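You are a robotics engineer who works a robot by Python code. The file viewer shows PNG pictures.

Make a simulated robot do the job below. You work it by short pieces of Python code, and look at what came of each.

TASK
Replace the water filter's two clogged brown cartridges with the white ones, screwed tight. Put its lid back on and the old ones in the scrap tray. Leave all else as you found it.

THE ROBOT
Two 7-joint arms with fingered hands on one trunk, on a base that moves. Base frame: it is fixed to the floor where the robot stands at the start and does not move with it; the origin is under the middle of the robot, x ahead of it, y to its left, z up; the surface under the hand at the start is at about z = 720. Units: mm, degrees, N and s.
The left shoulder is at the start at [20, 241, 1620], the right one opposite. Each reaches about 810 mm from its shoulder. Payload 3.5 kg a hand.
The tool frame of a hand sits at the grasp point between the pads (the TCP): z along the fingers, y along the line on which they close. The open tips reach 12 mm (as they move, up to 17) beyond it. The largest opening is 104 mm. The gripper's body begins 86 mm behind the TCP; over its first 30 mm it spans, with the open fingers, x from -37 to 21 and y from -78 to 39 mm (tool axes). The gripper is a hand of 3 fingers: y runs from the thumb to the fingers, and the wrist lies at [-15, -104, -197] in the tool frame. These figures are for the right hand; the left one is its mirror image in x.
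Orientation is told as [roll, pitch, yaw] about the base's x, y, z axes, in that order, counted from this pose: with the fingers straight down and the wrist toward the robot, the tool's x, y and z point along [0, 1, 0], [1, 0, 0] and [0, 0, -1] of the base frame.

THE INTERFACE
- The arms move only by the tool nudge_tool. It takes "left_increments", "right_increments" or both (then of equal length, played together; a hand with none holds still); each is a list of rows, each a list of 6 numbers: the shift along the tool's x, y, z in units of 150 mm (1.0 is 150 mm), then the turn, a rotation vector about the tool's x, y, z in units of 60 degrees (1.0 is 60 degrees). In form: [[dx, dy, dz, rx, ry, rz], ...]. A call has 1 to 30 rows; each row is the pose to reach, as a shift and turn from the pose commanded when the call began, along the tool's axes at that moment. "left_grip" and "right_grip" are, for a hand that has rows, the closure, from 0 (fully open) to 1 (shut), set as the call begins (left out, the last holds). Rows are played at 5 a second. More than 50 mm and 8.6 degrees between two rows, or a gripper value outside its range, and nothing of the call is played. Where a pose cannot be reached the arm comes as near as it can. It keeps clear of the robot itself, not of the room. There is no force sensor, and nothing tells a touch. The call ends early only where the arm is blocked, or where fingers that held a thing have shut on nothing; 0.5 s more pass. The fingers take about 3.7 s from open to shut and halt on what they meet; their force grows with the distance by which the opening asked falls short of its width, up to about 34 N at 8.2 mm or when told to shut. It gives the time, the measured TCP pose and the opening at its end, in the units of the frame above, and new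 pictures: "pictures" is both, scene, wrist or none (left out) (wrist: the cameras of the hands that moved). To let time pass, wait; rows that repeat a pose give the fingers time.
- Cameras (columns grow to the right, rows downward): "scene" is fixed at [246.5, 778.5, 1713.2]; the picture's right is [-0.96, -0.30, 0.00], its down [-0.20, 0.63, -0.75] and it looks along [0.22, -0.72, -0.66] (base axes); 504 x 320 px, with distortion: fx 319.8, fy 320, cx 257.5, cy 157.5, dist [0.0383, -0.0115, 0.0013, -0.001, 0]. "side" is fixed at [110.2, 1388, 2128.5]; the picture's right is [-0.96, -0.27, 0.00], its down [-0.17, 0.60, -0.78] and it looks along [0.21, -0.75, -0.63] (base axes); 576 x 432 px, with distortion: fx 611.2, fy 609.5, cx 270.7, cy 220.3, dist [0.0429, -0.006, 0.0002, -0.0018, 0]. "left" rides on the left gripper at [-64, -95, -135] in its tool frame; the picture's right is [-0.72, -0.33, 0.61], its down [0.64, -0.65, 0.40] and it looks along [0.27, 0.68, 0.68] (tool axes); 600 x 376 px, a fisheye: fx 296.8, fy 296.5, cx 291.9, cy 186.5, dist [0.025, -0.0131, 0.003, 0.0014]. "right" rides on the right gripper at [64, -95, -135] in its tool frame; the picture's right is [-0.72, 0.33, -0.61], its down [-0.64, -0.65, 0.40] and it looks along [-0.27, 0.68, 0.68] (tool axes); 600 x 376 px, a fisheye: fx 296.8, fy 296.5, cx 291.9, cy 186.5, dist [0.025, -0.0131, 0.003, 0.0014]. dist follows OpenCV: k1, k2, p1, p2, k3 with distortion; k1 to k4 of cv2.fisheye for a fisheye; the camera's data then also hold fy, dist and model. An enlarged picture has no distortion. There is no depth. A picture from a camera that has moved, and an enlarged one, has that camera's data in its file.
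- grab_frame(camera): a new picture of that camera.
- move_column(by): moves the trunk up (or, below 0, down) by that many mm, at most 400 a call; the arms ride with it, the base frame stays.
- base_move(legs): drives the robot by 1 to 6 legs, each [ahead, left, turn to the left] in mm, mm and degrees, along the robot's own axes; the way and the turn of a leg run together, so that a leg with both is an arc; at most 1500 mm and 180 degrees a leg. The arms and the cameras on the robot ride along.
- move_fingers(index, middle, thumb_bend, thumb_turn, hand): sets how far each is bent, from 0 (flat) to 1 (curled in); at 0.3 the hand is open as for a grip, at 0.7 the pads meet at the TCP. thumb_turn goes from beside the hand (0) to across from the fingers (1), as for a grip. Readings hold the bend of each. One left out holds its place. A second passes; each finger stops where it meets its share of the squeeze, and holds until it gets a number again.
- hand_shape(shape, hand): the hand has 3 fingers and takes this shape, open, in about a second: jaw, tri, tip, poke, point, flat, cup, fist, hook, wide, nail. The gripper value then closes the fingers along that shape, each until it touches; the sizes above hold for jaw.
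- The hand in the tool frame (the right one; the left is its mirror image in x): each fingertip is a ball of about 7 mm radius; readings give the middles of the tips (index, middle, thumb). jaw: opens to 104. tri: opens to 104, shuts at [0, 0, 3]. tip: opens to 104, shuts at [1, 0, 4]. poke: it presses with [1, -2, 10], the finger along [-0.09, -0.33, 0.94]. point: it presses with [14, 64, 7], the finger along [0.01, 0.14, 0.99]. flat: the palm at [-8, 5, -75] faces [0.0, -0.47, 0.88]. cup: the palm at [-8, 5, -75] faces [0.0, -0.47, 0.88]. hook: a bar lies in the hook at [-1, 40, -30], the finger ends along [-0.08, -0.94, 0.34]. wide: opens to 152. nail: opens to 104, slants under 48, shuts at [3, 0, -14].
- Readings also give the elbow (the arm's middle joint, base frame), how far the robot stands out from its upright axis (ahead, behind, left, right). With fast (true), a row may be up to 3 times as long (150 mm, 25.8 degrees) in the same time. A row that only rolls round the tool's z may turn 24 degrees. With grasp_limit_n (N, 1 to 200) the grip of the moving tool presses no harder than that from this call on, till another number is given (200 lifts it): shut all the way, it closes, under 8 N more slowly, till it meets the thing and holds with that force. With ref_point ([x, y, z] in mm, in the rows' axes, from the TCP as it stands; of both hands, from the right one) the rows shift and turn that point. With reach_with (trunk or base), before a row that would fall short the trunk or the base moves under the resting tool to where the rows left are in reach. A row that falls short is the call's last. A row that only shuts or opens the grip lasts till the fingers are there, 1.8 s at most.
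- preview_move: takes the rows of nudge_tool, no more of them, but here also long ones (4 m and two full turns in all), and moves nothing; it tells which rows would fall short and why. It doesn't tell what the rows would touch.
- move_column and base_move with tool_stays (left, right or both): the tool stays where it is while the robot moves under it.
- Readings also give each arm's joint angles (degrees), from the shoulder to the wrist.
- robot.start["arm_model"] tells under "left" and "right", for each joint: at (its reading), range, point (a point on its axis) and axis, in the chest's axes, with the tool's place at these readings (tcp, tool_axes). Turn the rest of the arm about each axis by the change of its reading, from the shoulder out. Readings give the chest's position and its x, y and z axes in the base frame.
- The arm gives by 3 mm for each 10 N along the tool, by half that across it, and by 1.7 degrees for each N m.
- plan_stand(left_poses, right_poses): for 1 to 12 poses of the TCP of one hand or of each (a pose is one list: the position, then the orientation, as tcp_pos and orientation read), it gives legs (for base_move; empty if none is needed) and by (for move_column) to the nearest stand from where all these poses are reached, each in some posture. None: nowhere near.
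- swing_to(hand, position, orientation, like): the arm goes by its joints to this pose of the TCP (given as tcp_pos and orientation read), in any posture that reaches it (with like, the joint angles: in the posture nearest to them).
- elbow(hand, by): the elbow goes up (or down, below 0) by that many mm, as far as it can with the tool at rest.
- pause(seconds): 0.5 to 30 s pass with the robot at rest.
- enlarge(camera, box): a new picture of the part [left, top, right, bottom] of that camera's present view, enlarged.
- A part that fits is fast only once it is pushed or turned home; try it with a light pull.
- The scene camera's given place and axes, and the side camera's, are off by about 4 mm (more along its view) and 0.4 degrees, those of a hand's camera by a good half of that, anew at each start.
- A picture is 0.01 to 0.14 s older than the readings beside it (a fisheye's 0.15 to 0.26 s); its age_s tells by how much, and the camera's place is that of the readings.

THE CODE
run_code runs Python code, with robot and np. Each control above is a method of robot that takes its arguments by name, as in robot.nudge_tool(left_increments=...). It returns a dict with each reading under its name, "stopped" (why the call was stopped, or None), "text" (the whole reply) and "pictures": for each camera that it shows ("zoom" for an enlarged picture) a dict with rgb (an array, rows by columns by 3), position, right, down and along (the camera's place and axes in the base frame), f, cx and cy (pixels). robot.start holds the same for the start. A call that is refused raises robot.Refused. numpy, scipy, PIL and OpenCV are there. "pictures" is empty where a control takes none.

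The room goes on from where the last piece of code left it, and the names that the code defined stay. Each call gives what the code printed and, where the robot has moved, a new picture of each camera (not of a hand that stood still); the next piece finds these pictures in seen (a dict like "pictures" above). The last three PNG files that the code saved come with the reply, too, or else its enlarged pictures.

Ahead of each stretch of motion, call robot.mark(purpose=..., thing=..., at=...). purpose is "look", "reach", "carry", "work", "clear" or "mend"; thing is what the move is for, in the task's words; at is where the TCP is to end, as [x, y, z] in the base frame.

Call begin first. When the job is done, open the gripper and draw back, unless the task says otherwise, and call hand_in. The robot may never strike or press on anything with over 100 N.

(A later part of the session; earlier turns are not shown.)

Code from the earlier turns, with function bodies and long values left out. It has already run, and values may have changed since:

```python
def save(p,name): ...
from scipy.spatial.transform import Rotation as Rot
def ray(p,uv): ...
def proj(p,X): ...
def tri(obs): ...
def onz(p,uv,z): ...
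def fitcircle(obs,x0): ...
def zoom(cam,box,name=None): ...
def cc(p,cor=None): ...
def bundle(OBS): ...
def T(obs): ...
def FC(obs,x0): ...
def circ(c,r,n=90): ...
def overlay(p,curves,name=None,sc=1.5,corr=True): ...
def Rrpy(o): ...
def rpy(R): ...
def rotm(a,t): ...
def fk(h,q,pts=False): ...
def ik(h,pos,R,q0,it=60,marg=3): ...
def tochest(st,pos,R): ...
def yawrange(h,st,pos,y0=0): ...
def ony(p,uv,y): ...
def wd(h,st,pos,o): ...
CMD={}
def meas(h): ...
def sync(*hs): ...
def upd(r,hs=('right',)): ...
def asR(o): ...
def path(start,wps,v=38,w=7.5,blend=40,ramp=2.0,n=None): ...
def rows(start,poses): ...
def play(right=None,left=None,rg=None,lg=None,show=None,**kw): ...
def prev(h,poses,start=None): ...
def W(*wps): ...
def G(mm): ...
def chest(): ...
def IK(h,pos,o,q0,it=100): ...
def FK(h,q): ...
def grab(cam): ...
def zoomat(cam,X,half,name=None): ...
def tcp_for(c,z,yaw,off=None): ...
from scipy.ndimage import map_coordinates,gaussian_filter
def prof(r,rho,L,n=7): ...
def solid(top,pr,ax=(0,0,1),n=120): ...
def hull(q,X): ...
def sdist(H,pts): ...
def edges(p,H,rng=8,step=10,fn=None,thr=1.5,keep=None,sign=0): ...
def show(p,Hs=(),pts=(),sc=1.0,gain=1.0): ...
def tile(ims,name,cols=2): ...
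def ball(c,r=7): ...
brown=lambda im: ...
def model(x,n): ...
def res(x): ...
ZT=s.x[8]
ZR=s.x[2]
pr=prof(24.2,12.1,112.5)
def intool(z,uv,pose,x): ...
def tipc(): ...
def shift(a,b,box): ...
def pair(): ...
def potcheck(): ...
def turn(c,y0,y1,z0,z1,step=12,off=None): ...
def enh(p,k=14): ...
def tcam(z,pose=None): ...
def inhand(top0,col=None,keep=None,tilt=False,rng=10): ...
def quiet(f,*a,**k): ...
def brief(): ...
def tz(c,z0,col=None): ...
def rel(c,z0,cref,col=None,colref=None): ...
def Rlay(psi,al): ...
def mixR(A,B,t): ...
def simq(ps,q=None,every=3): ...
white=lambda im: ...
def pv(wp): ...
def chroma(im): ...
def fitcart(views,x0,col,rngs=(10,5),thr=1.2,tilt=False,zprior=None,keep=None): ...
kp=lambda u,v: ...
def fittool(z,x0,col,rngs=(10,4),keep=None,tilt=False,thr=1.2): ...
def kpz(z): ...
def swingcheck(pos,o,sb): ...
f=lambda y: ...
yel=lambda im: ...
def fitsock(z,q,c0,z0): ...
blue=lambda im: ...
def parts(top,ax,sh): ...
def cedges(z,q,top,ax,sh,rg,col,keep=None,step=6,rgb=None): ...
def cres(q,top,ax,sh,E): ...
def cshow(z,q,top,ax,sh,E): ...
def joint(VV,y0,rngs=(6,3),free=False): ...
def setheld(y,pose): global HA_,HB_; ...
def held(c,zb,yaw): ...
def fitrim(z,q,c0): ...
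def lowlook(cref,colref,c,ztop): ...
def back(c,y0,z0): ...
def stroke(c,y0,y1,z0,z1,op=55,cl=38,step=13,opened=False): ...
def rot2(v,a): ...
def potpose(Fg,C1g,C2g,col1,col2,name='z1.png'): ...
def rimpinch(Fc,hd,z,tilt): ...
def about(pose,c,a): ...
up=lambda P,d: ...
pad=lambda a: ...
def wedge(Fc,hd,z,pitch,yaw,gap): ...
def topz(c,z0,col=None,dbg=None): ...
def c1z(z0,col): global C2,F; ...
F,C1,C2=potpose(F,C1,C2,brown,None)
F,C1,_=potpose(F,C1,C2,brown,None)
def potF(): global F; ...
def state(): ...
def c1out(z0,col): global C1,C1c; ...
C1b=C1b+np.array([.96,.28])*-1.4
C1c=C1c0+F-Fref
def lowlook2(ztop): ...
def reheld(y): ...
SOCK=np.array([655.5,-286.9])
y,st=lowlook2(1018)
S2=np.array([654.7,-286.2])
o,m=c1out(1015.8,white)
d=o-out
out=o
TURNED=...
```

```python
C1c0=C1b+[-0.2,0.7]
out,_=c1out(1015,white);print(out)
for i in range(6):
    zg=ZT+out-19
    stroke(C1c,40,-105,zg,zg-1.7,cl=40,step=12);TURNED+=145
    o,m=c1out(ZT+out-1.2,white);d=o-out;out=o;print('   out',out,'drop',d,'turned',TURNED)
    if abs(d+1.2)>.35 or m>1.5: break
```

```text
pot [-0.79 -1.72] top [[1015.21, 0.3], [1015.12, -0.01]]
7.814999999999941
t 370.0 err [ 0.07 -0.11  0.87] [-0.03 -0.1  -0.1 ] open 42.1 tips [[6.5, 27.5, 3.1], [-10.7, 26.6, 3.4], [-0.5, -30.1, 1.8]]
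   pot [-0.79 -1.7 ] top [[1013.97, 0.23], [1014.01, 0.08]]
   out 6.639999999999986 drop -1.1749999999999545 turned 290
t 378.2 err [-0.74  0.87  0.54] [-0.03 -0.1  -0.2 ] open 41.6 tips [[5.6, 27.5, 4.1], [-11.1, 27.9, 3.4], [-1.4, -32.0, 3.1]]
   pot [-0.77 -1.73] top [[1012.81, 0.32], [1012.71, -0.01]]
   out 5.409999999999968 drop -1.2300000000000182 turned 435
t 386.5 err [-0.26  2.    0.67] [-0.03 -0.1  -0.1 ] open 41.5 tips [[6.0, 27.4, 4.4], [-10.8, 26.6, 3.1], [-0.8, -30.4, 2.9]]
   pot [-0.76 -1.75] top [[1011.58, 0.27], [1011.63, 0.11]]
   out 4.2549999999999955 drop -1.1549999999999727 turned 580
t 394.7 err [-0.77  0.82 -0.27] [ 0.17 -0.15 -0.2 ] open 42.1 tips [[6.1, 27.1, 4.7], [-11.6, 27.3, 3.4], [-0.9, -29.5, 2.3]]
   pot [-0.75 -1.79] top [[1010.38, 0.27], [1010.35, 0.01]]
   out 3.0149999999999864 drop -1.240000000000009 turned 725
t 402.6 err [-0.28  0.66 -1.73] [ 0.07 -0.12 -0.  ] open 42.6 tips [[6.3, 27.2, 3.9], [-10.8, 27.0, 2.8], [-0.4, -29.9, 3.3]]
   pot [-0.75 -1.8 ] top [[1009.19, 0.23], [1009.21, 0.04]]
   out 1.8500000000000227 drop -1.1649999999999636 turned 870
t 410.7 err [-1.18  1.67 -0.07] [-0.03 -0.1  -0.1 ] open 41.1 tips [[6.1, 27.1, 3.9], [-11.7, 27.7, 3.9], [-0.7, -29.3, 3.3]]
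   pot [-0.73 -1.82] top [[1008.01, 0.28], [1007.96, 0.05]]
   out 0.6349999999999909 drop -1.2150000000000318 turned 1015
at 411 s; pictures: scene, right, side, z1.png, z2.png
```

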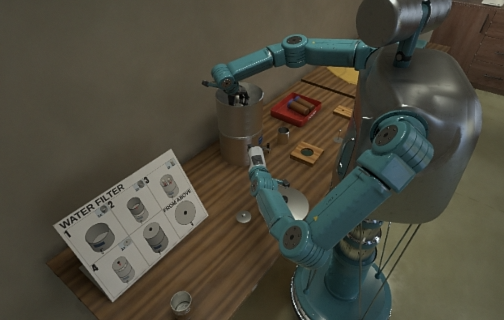

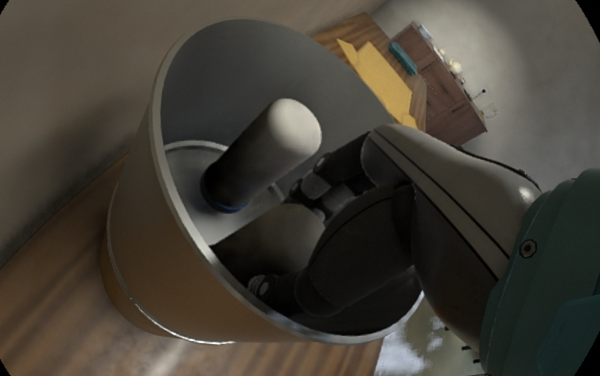

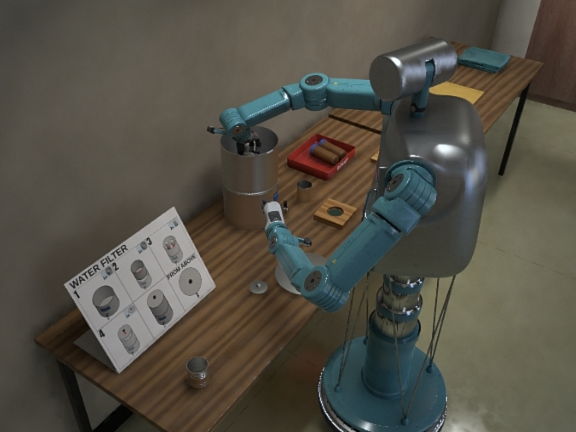

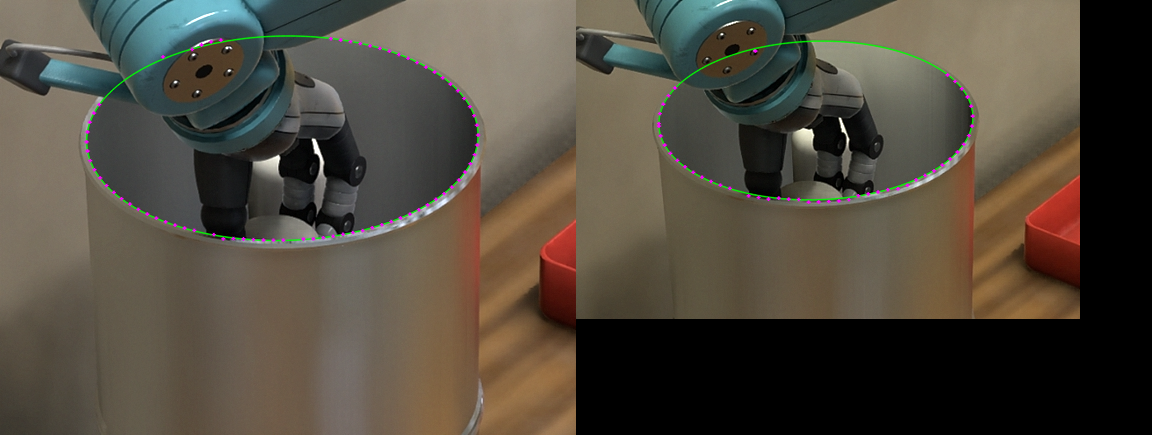

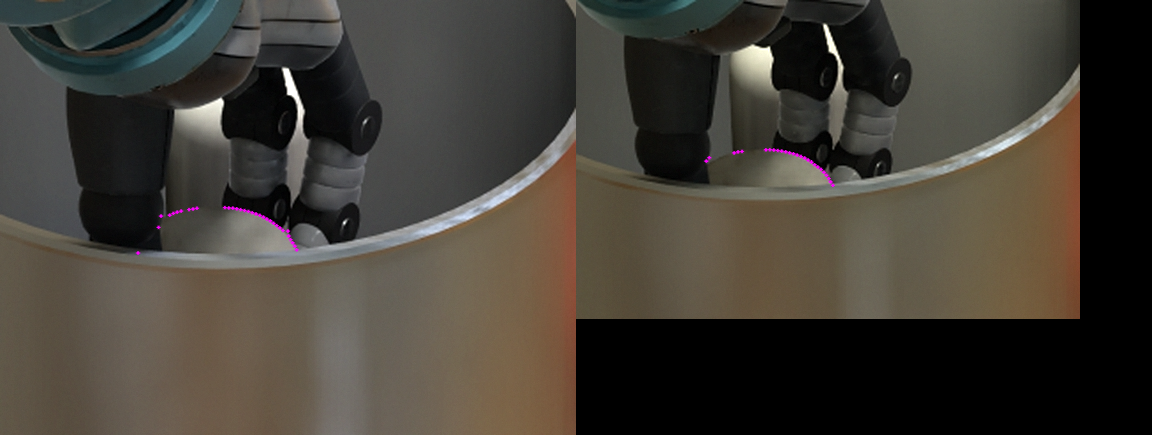

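```python
OFFt=np.array([-2.0,-0.3,0]);zg=988.5
quiet(play,right=[CMD['right']],rg=G(55))
quiet(play,right=turn(C1c,-105,42,CMD['right'][0][2],zg,step=17,off=OFFt))
quiet(play,right=[CMD['right']],rg=G(35));brief()
g=grab('right');ztap=zoom('right',[70,320,130,376],'z3.png')
quiet(play,right=turn(C1c,42,-26,zg,zg-.8,step=9,off=OFFt));brief()
out,m=c1out(ZT+.1,white);print(out)
yw=-26
def lag(): return np.degrees(Rot.from_matrix(meas('right')[1]@CMD['right'][1].T).as_rotvec())[2]
while yw>-50 and lag()<.45 and m<1:
    quiet(play,right=turn(C1c,yw,yw-8,zg-.8,zg-.8,step=5,off=OFFt));brief();yw-=8
    out,m=c1out(ZT,white);print(yw,out)
```

```text
t 415.8 err [ 0.79  1.13 -0.3 ] [ 0.07  0.07 -0.2 ] open 36.8 tips [[5.8, 25.3, 4.0], [-11.2, 26.4, 2.7], [0.1, -29.4, 2.7]]
t 418.0 err [-0.37  1.65  0.4 ] [ 0.18  0.14 -0.2 ] open 38.5 tips [[6.7, 25.1, 4.2], [-11.6, 26.9, 4.0], [-3.5, -28.8, 3.8]]
   pot [-0.79 -1.97] top [[1007.5, 0.61], [1007.4, 0.71]]
0.10000000000002274
t 419.1 err [0.76 1.17 0.  ] [ 0.17 -0.11  0.  ] open 38.9 tips [[6.9, 25.3, 4.2], [-11.6, 26.9, 4.0], [-2.2, -29.9, 2.6]]
   pot [-0.78 -2.06] top [[1007.29, 1.05], [1007.26, 0.8]]
-34 -0.07500000000004547
t 420.1 err [ 0.97  1.26 -0.1 ] [ 0.08 -0.21  0.5 ] open 38.9 tips [[6.9, 25.3, 4.2], [-11.1, 26.5, 3.7], [-2.2, -29.9, 2.6]]
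   pot [-0.75 -2.06] top [[1007.12, 1.18], [1007.11, 0.96]]
-42 -0.23500000000001364
at 420 s; pictures: scene, right, side, z3.png, z1.png, z2.png
```

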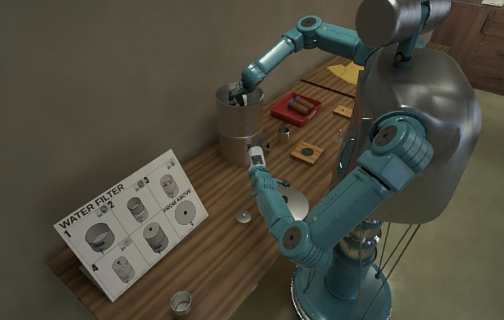

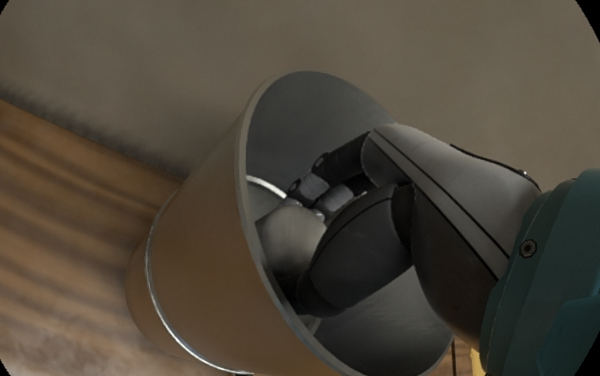

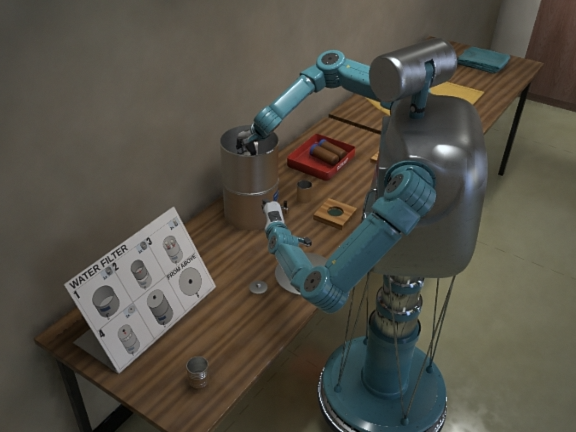

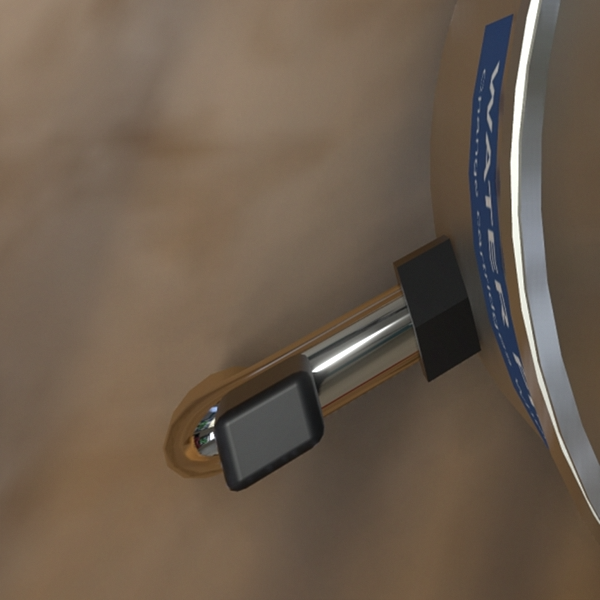

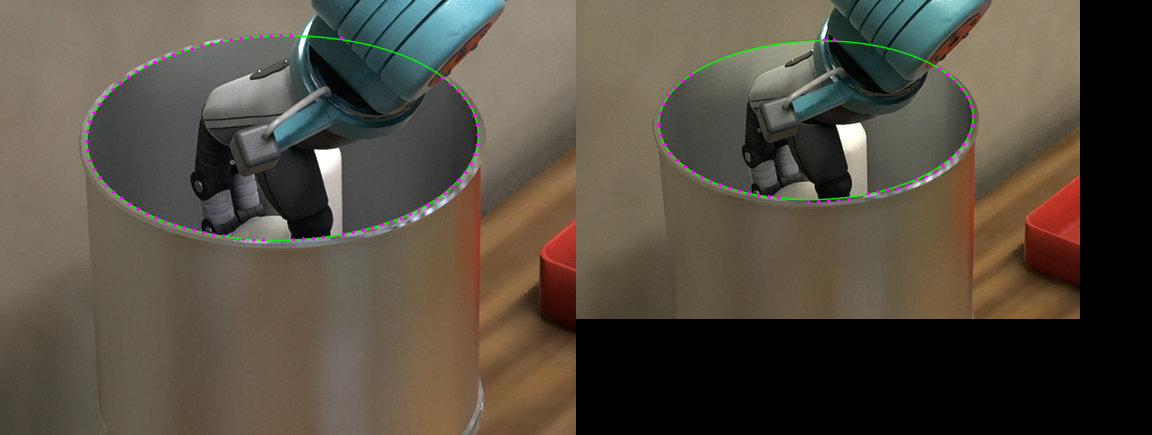

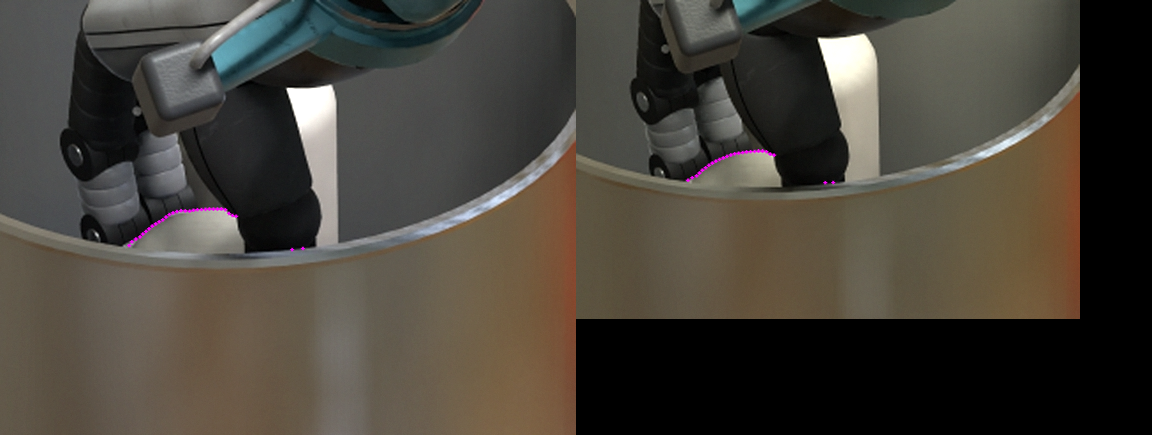

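```python
tp=onz(cc(ztap),(270,425),789);print('tap',tp,np.degrees(np.arctan2(*(tp[:2]-F)[::-1]))%360)
robot.mark(purpose='mend',thing="water filter, back to its place while the second white cartridge is tightened",at=tcp_for([658.7,-251],988,-80)[0].tolist())
cS=C1c.copy();cE=np.array([658.7,-251.0]);C1s=C1.copy()
def potfind(Fg):
    global F
    best=None
    z=zoom('side',[210,120,290,184]);q=cc(z);im=gaussian_filter(z['rgb'].astype(float).mean(2),1.2)
    for dx in np.arange(-12,12.1,1.5):
        for dy in np.arange(-14,14.1,2):
            c=Fg+[dx,dy];a=proj(q,circ([*c,ZR],99.9,90));b=proj(q,circ([*c,ZR],95.5,90))
            sc=np.median(map_coordinates(im,[a[:,1],a[:,0]],order=1)-map_coordinates(im,[b[:,1],b[:,0]],order=1))
            if best is None or sc>best[0]: best=(sc,c)
    F=best[1];potF();return F
def guide(t0,t1,y0,y1,z0,z1,n=4):
    us=np.array([.2,.5,.8,1]) if n==4 else np.linspace(0,1,n+1)[1:]
    quiet(play,right=[tcp_for(cS+(cE-cS)*(t0+(t1-t0)*u),z0+(z1-z0)*u,y0+(y1-y0)*u,OFFt) for u in us]);brief()
    c=cS+(cE-cS)*t1;potfind(F+(cE-cS)*(t1-t0)+[-3,0]);v=c-F;h=np.degrees(np.arctan2(v[1],v[0]));print('   F',F,'heading',h.round(1),'dist',np.linalg.norm(v).round(1));return h,np.linalg.norm(v)
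zc=zg-.8
h,dd=guide(0,.15,-42,-52,zc,zc)
```

```text
tap [ 537.72 -345.14  789.  ] 186.36308544488702
t 421.4 err [ 0.48 -0.31  0.3 ] [ 0.05 -0.22  0.5 ] open 38.5 tips [[6.9, 25.3, 4.2], [-11.1, 27.0, 4.8], [3.5, -28.1, 2.3]]
   F [ 661.82 -328.98] heading 97.4 dist 48.5
at 421 s; pictures: scene, right, side, z1.png
```

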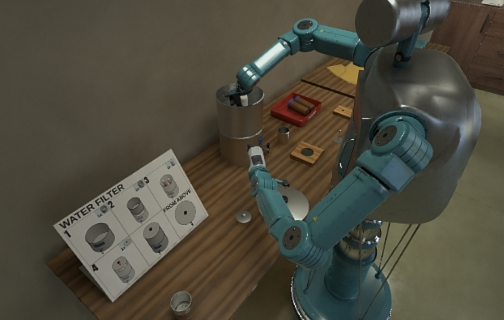

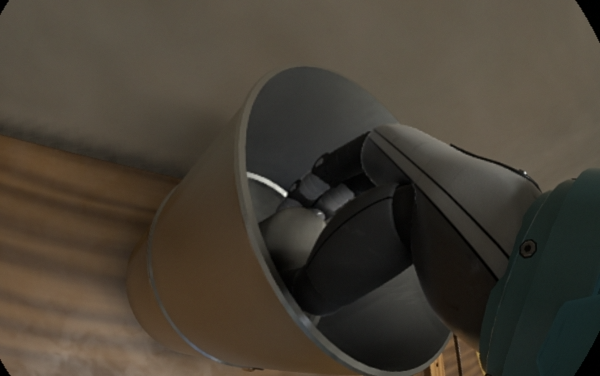

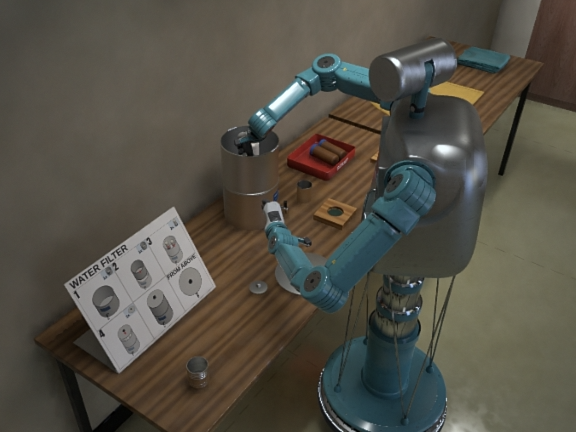

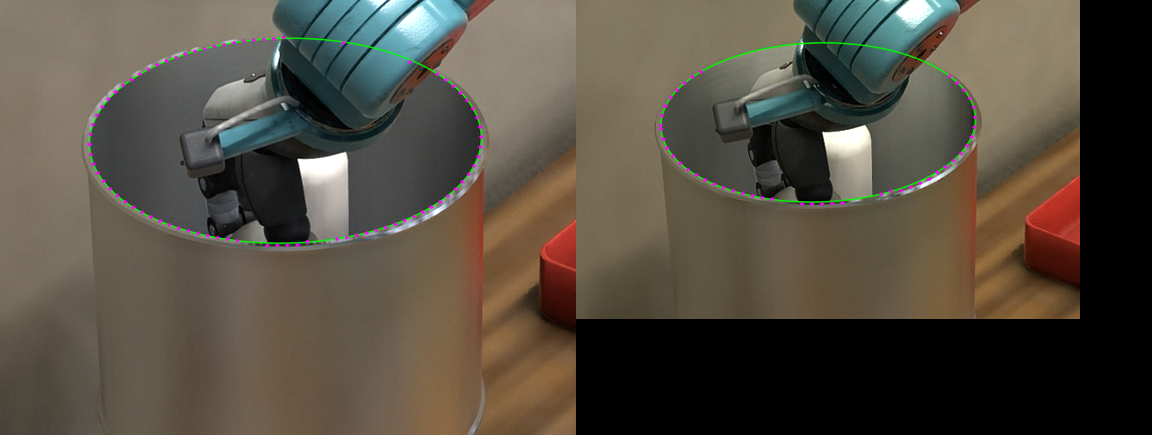

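```python
def wh():
    zh=zoom('right',[175,175,345,345]);return show(zh,[hull(tcam(zh),solid([-3.2,0.3,-19],pr,[0,0,-1]))],gain=2.2)
i0=wh()
h,dd=guide(.15,.22,-52,-61,zc,zc)
tile([i0,wh()],'z2.png')
```

```text
t 422.8 err [ 2.59 -0.39 -0.3 ] [-0.03 -0.36  0.3 ] open 37.8 tips [[6.1, 24.6, 3.6], [-11.3, 28.9, 3.9], [2.7, -26.8, 3.0]]
   F [ 659.61 -328.04] heading 94.4 dist 49.8
at 423 s; pictures: scene, right, side, z1.png, z2.png
```

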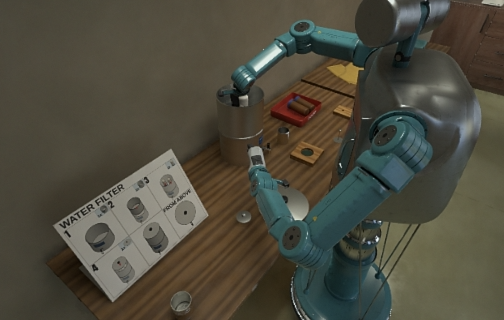

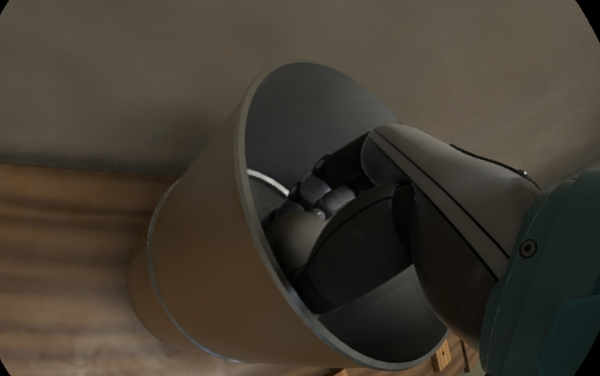

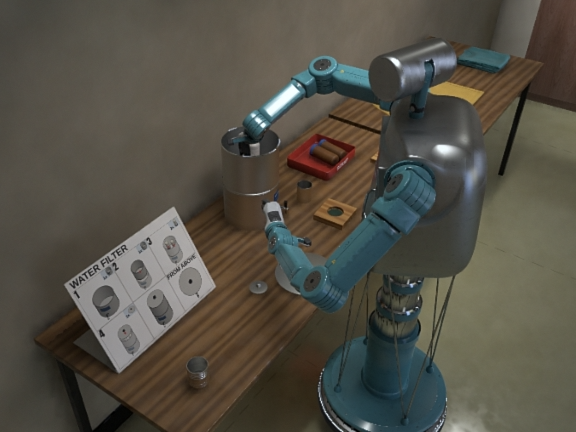

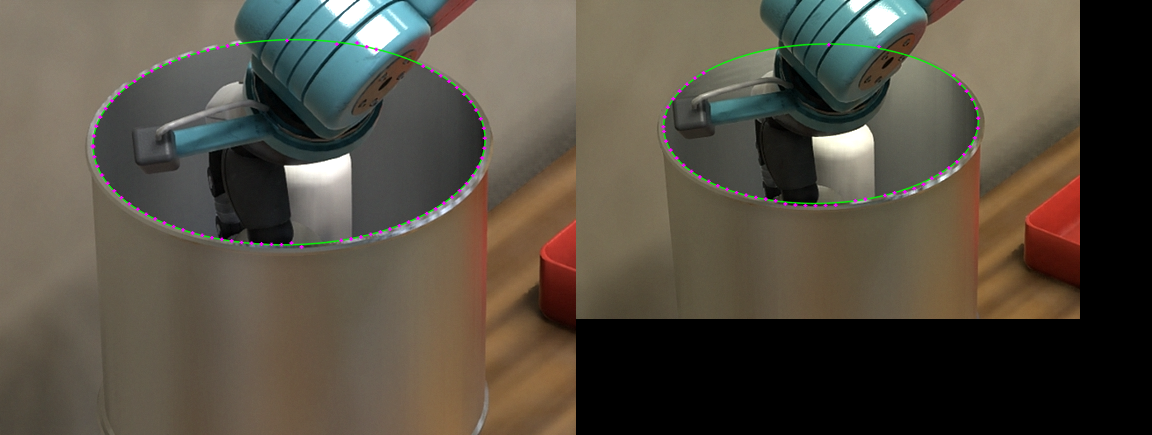

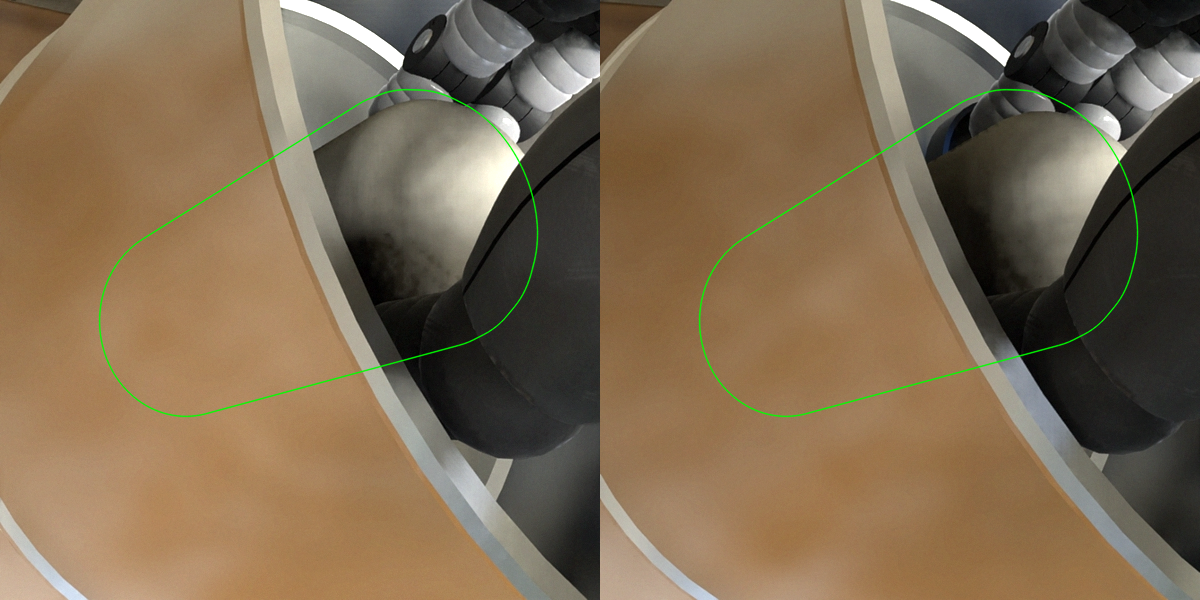

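```python
quiet(play,right=[CMD['right']],rg=G(56));brief();potF();print(F)
zh=zoom('right',[175,175,345,345]);x,im=fittool(zh,[-9,-1.5,-19],None,rngs=(10,5,3),thr=2);pose=CMD['right'];cg=(pose[0]+pose[1]@(x[:3]+[1.2,-.6,0]))[:2];v=cg-F;print(x,cg,np.degrees(np.arctan2(v[1],v[0])),np.linalg.norm(v))
tile([im],'z2.png',1)
```

```text
t 424.2 err [ 0.19 -1.59  0.1 ] [ 0.05 -0.09 -0.1 ] open 57.1 tips [[5.9, 35.0, 3.9], [-11.5, 35.2, 4.1], [1.3, -37.4, 3.2]]
[ 659.62 -327.97]
[-10.11   4.3  -16.64   0.     0.  ] [ 651.71 -285.27] 100.496580161619 43.427878431777174
at 424 s; pictures: scene, right, side, z1.png, z2.png
```

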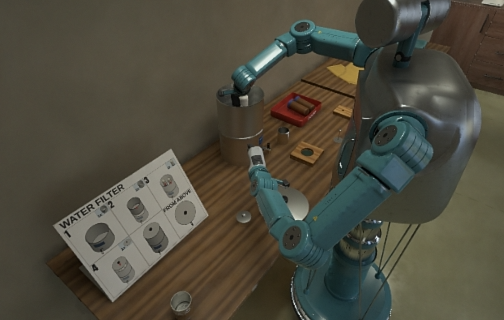

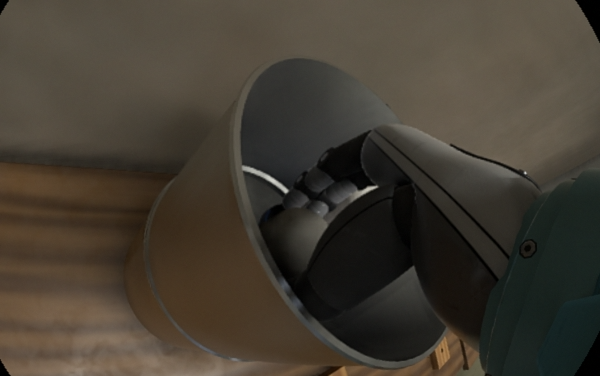

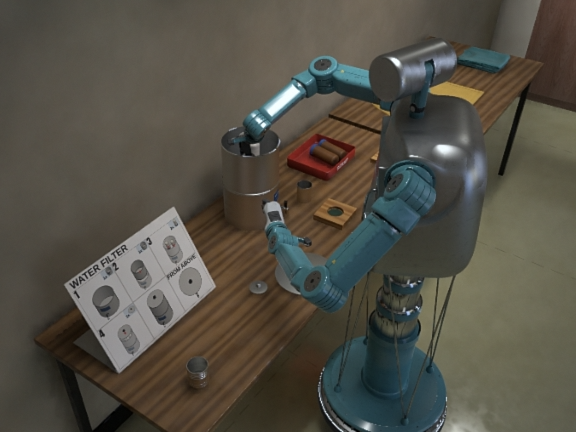

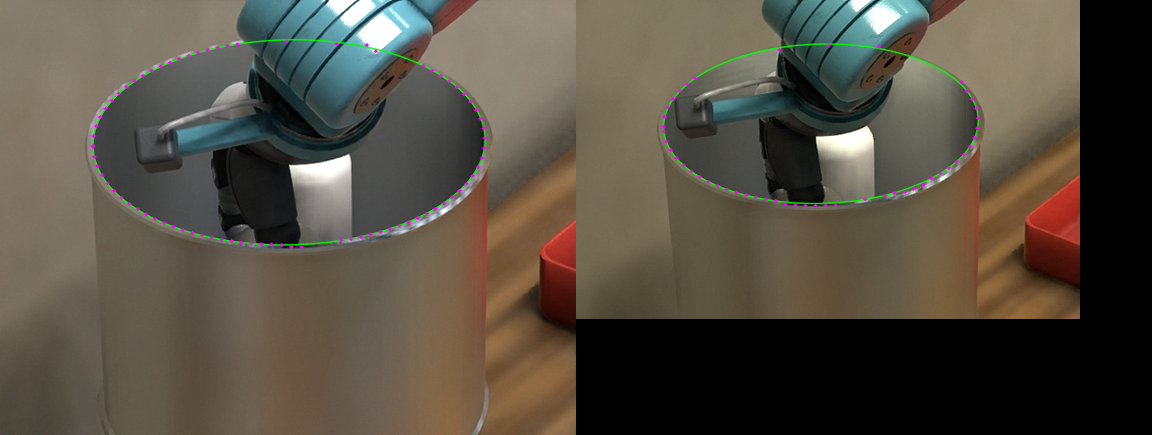

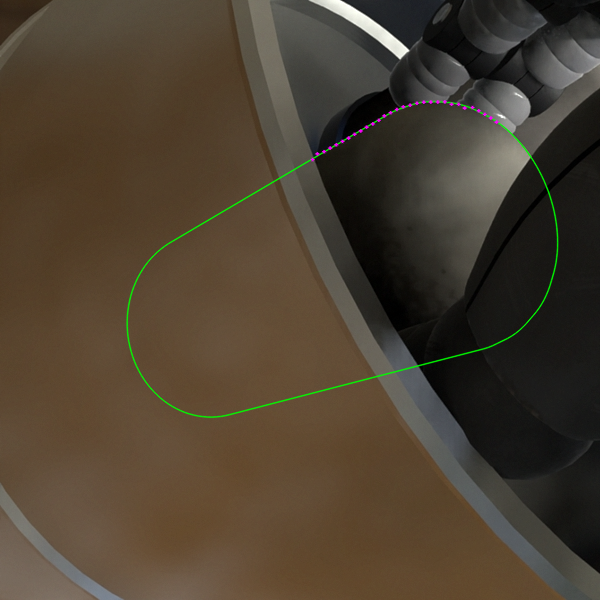

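```python
cS=np.array([651.2,-283.8]);zc=988
quiet(play,right=[tcp_for(cS+[2,2.5],zc,-59,OFFt),tcp_for(cS,zc,-54,OFFt)]+turn(cS,-54,10,zc,zc,step=14,off=OFFt)+[tcp_for(cS,zc,10,OFFt)]);brief()
F,C1,_=potpose(F,cS,C2,white,None);v=C1-F;print(np.degrees(np.arctan2(v[1],v[0])),np.linalg.norm(v))
zh=zoom('right',[175,175,345,345]);x,im=fittool(zh,[-3.2,.3,-19],white,rngs=(8,4,3),thr=2);print(x);tile([im,wh()],'z2.png')
```

```text
t 426.3 err [-0.15  0.08 -0.5 ] [-0.28 -0.15  0.1 ] open 56.9 tips [[5.9, 35.0, 3.9], [-11.5, 35.2, 4.1], [1.3, -37.4, 3.2]]
[[ 659.76 -327.96  652.96 -283.56  672.31 -373.49]
 [ 659.47 -328.06  652.66 -283.51  672.31 -373.49]]
pair heading 102.2 len 92.0
98.69791765449 44.987120101217336
[-5.97 10.39 -9.36  0.    0.  ]
at 426 s; pictures: scene, right, side, z1.png, z2.png
```

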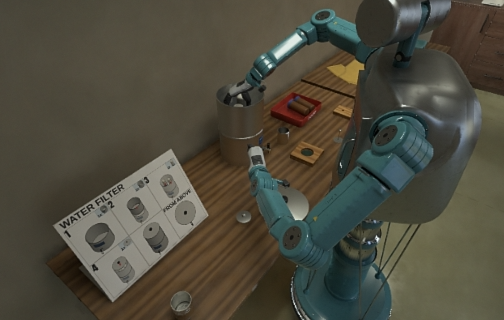

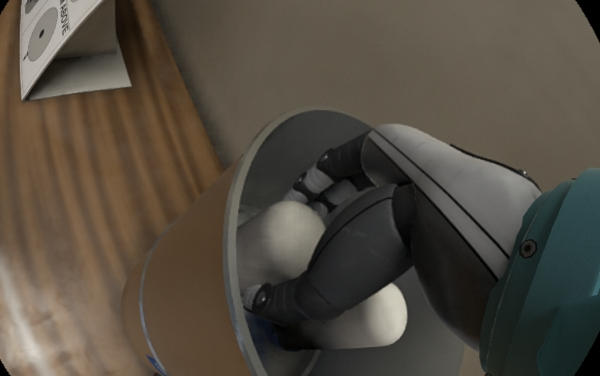

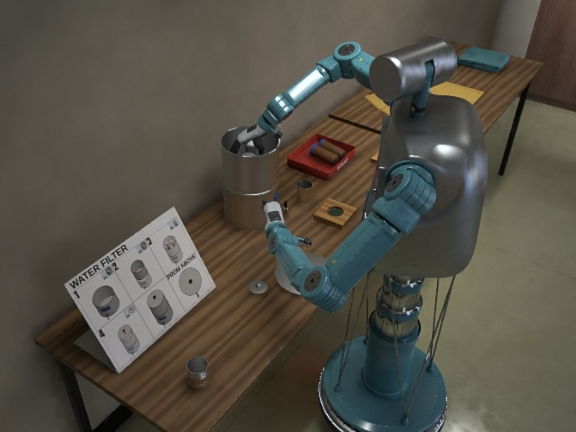

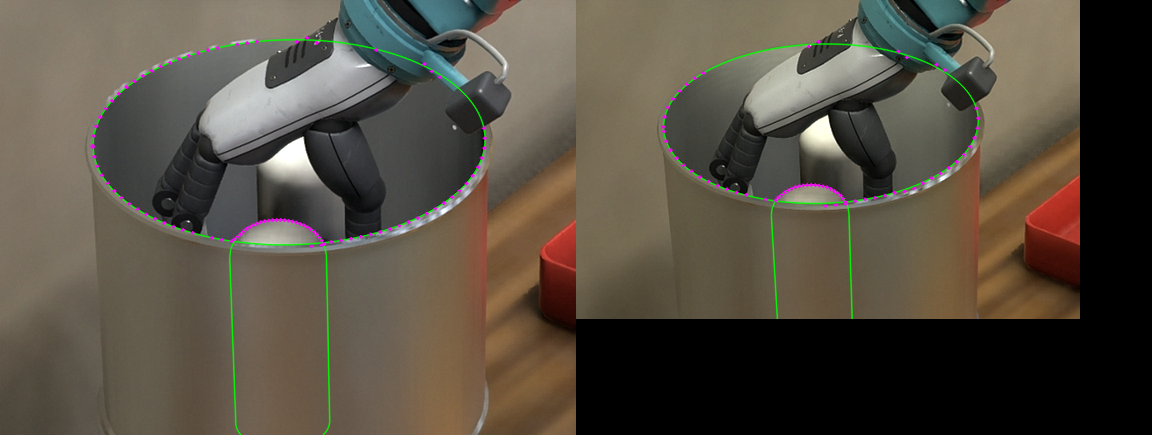

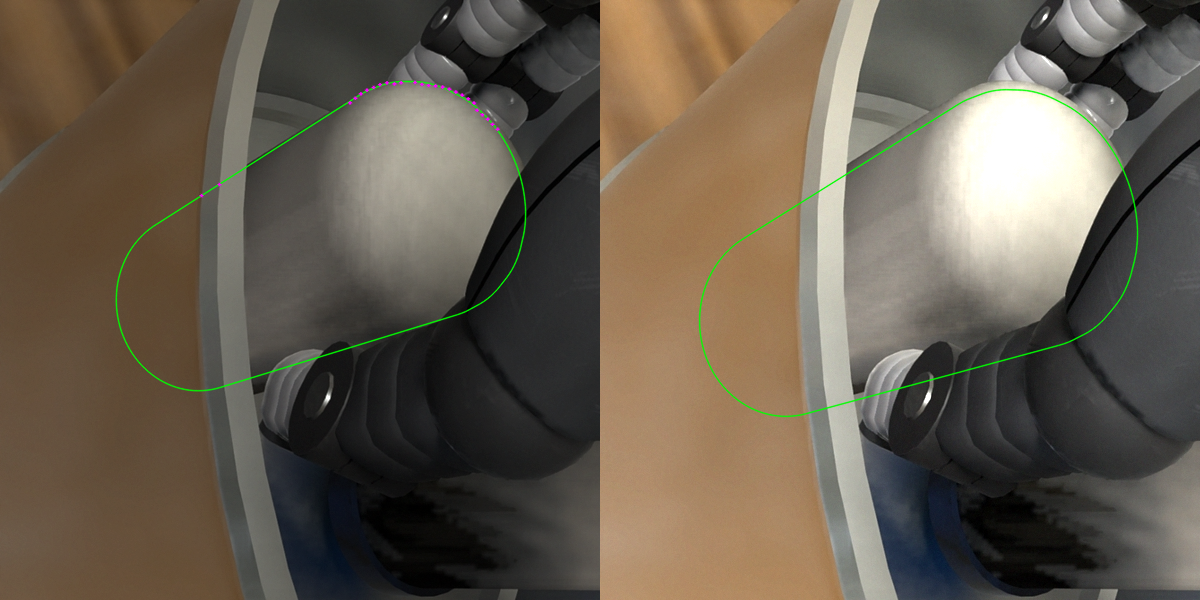

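```python
cS=np.array([652.9,-283.7])
quiet(play,right=[tcp_for(cS,zc,10,OFFt)]*5,rg=G(34));brief()
cur_c=cS.copy();yw=10
def step(dy,dc=(0,0),dz=0):
    global cur_c,yw,zc,C1
    dc=np.array(dc,float)
    quiet(play,right=[tcp_for(cur_c+dc*u,zc+dz*u,yw+dy*u,OFFt) for u in (.2,.5,.8,1)]);brief()
    Fg=cur_c+dc+rot2(F-cur_c,dy*.7);cur_c=cur_c+dc;yw+=dy;zc+=dz
    potfind(Fg);v=cur_c-F;h=np.degrees(np.arctan2(v[1],v[0]))
    _,c1,_=quiet(potpose,F,F+45*v/np.linalg.norm(v),C2,white,None);w=c1-F;C1=F+44*w/np.linalg.norm(w)
    off=CMD['right'][1].T@(np.array([*C1,zc])-CMD['right'][0]);h1=np.degrees(np.arctan2(w[1],w[0]))
    print('   yaw',yw,'F',F,'heading',h.round(1),h1.round(1),'len',np.linalg.norm(w).round(1),'cartridge in tool',off[:2]);return h1,off
h,off=step(-10)
if abs(off[0]+2)<3: h,off=step(-10)
tile([wh()],'z2.png',1)
```

```text
t 427.7 err [-1.45  0.18 -0.7 ] [-0.08 -0.12 -0.2 ] open 36.5 tips [[7.7, 27.8, 4.1], [-11.5, 26.7, 3.3], [-0.4, -27.5, 2.3]]
t 429.1 err [-0.2 -0.7 -0.4] [ 0.  -0.1  0.7] open 38.1 tips [[7.1, 27.1, 4.0], [-9.2, 27.1, 3.8], [-3.6, -29.6, 2.8]]
   yaw 0 F [ 659.83 -328.94] heading 98.7 97.8 len 45.0 cartridge in tool [-3.64  0.69]
t 430.3 err [ 0.86 -1.22 -0.7 ] [-0.13 -0.18  1.  ] open 37.9 tips [[7.0, 28.5, 3.9], [-11.3, 27.0, 4.0], [-3.9, -28.1, 3.3]]
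   yaw -10 F [ 660.05 -328.68] heading 99.0 95.2 len 44.8 cartridge in tool [-2.59  3.04]
at 430 s; pictures: scene, right, side, z1.png, z2.png
```

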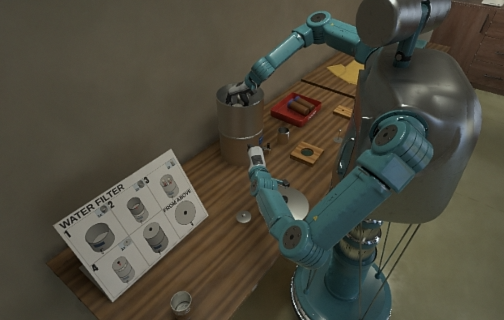

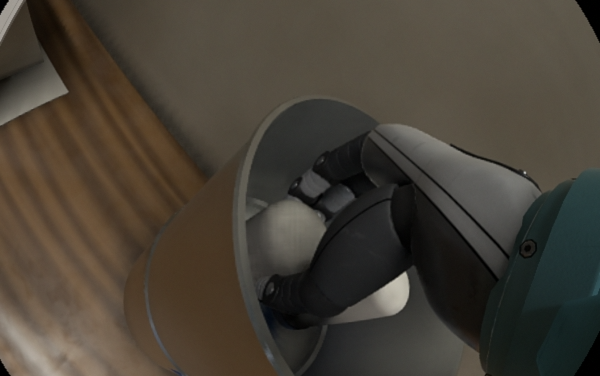

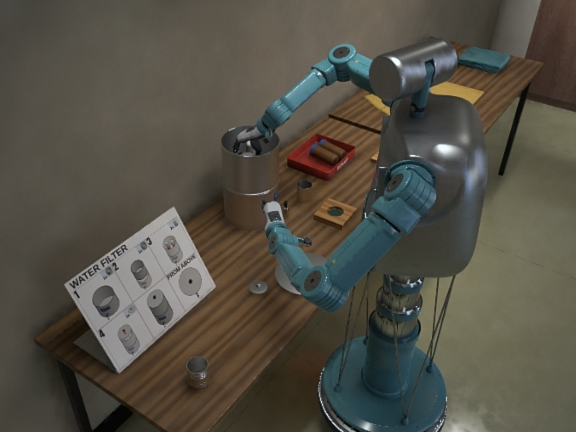

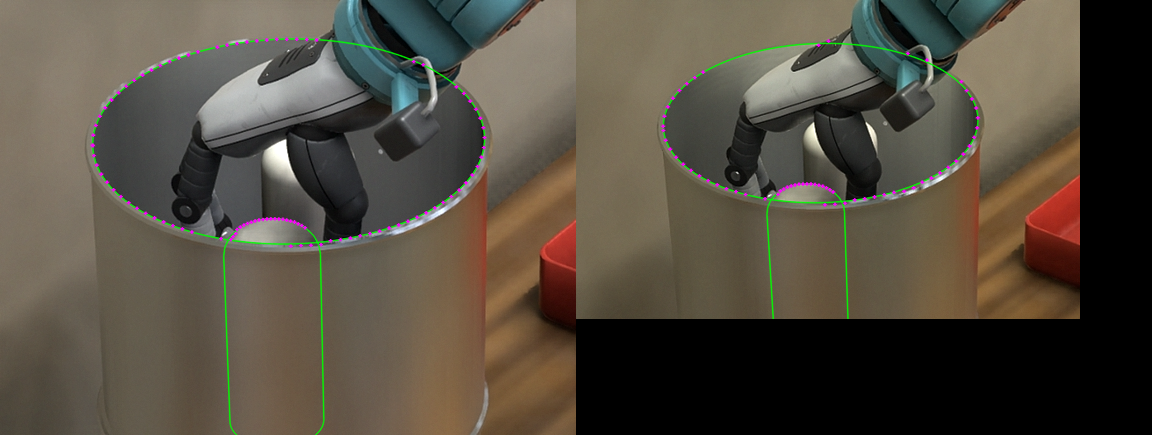

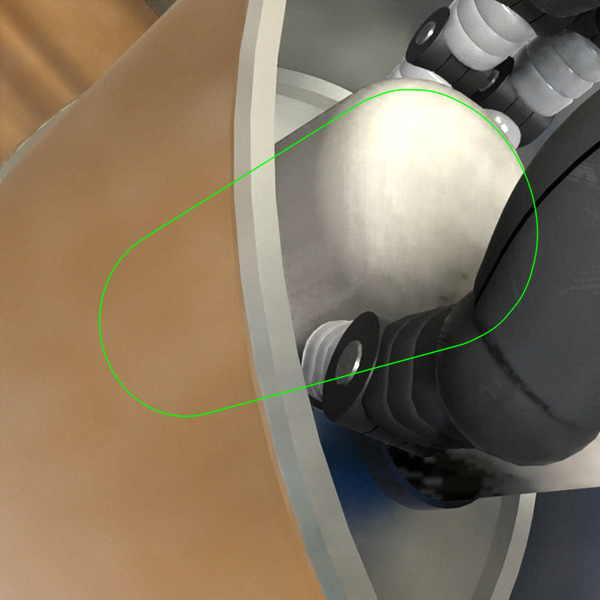

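```python
h0=h;h,off=step(-8,(0,2))
if h0-h>4 and abs(off[0]+2)<2.5:
    h0=h;h,off=step(-9,(0.5,5))
tile([wh()],'z2.png',1)
```

```text
t 431.6 err [ 0.5   0.39 -1.3 ] [ 0.1  -0.03  0.7 ] open 38.7 tips [[6.2, 28.3, 4.3], [-11.5, 24.7, 2.8], [1.3, -28.3, 3.0]]
   yaw -18 F [ 649.74 -323.31] heading 85.7 82.3 len 44.6 cartridge in tool [0.74 1.71]
at 432 s; pictures: scene, right, side, z1.png, z2.png
```

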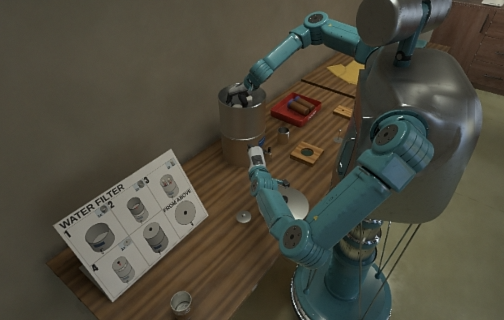

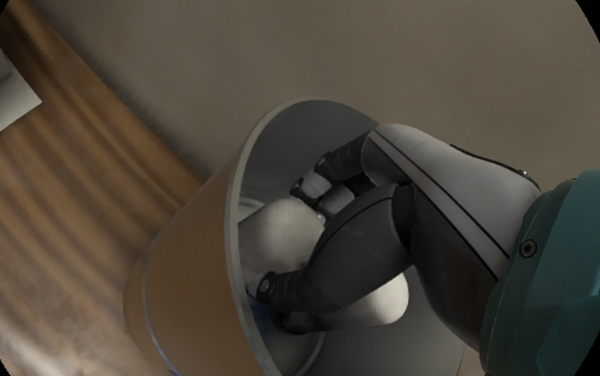

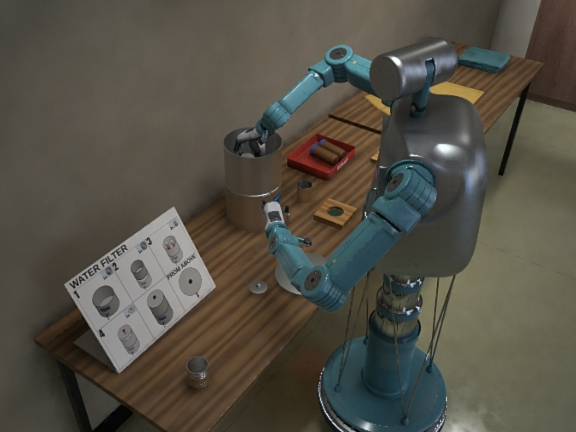

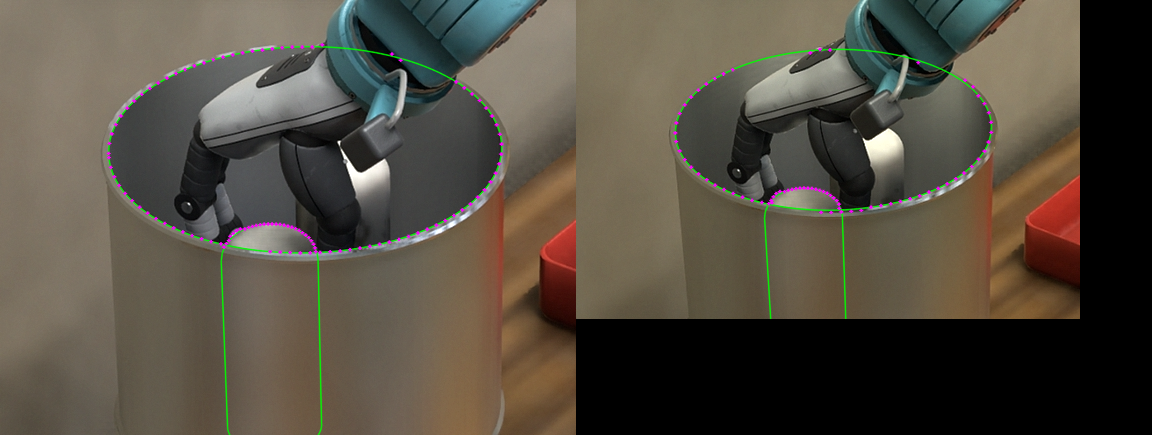

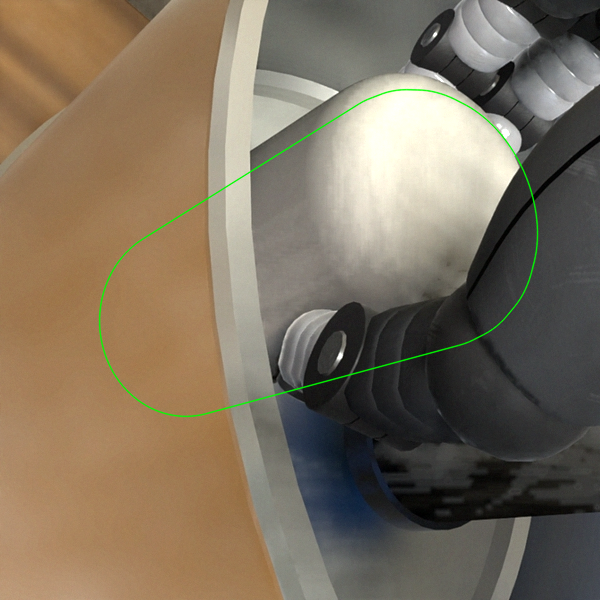

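```python
h0=h;h,off=step(-8,(1,8))
if h0-h>3 and abs(off[0]+1)<3 and h>68:
    h0=h;h,off=step(-8,(0.5,8 if off[0]>-1.5 else 5))
zl=zoom('left',[380,190,520,330]);zs=zoom('side',[255,190,305,240])
tile([wh(),show(zl,gain=1.5),show(zs,gain=1.5)],'z2.png')
```

```text
t 433.0 err [-1.25  1.03 -0.1 ] [0.13 0.05 0.8 ] open 38.2 tips [[5.2, 28.4, 4.1], [-11.0, 24.6, 2.7], [4.1, -27.9, 3.7]]
   yaw -26 F [ 643.46 -312.06] heading 74.8 70.4 len 44.6 cartridge in tool [2.68 2.22]
at 433 s; pictures: scene, right, side, z1.png, z2.png
```

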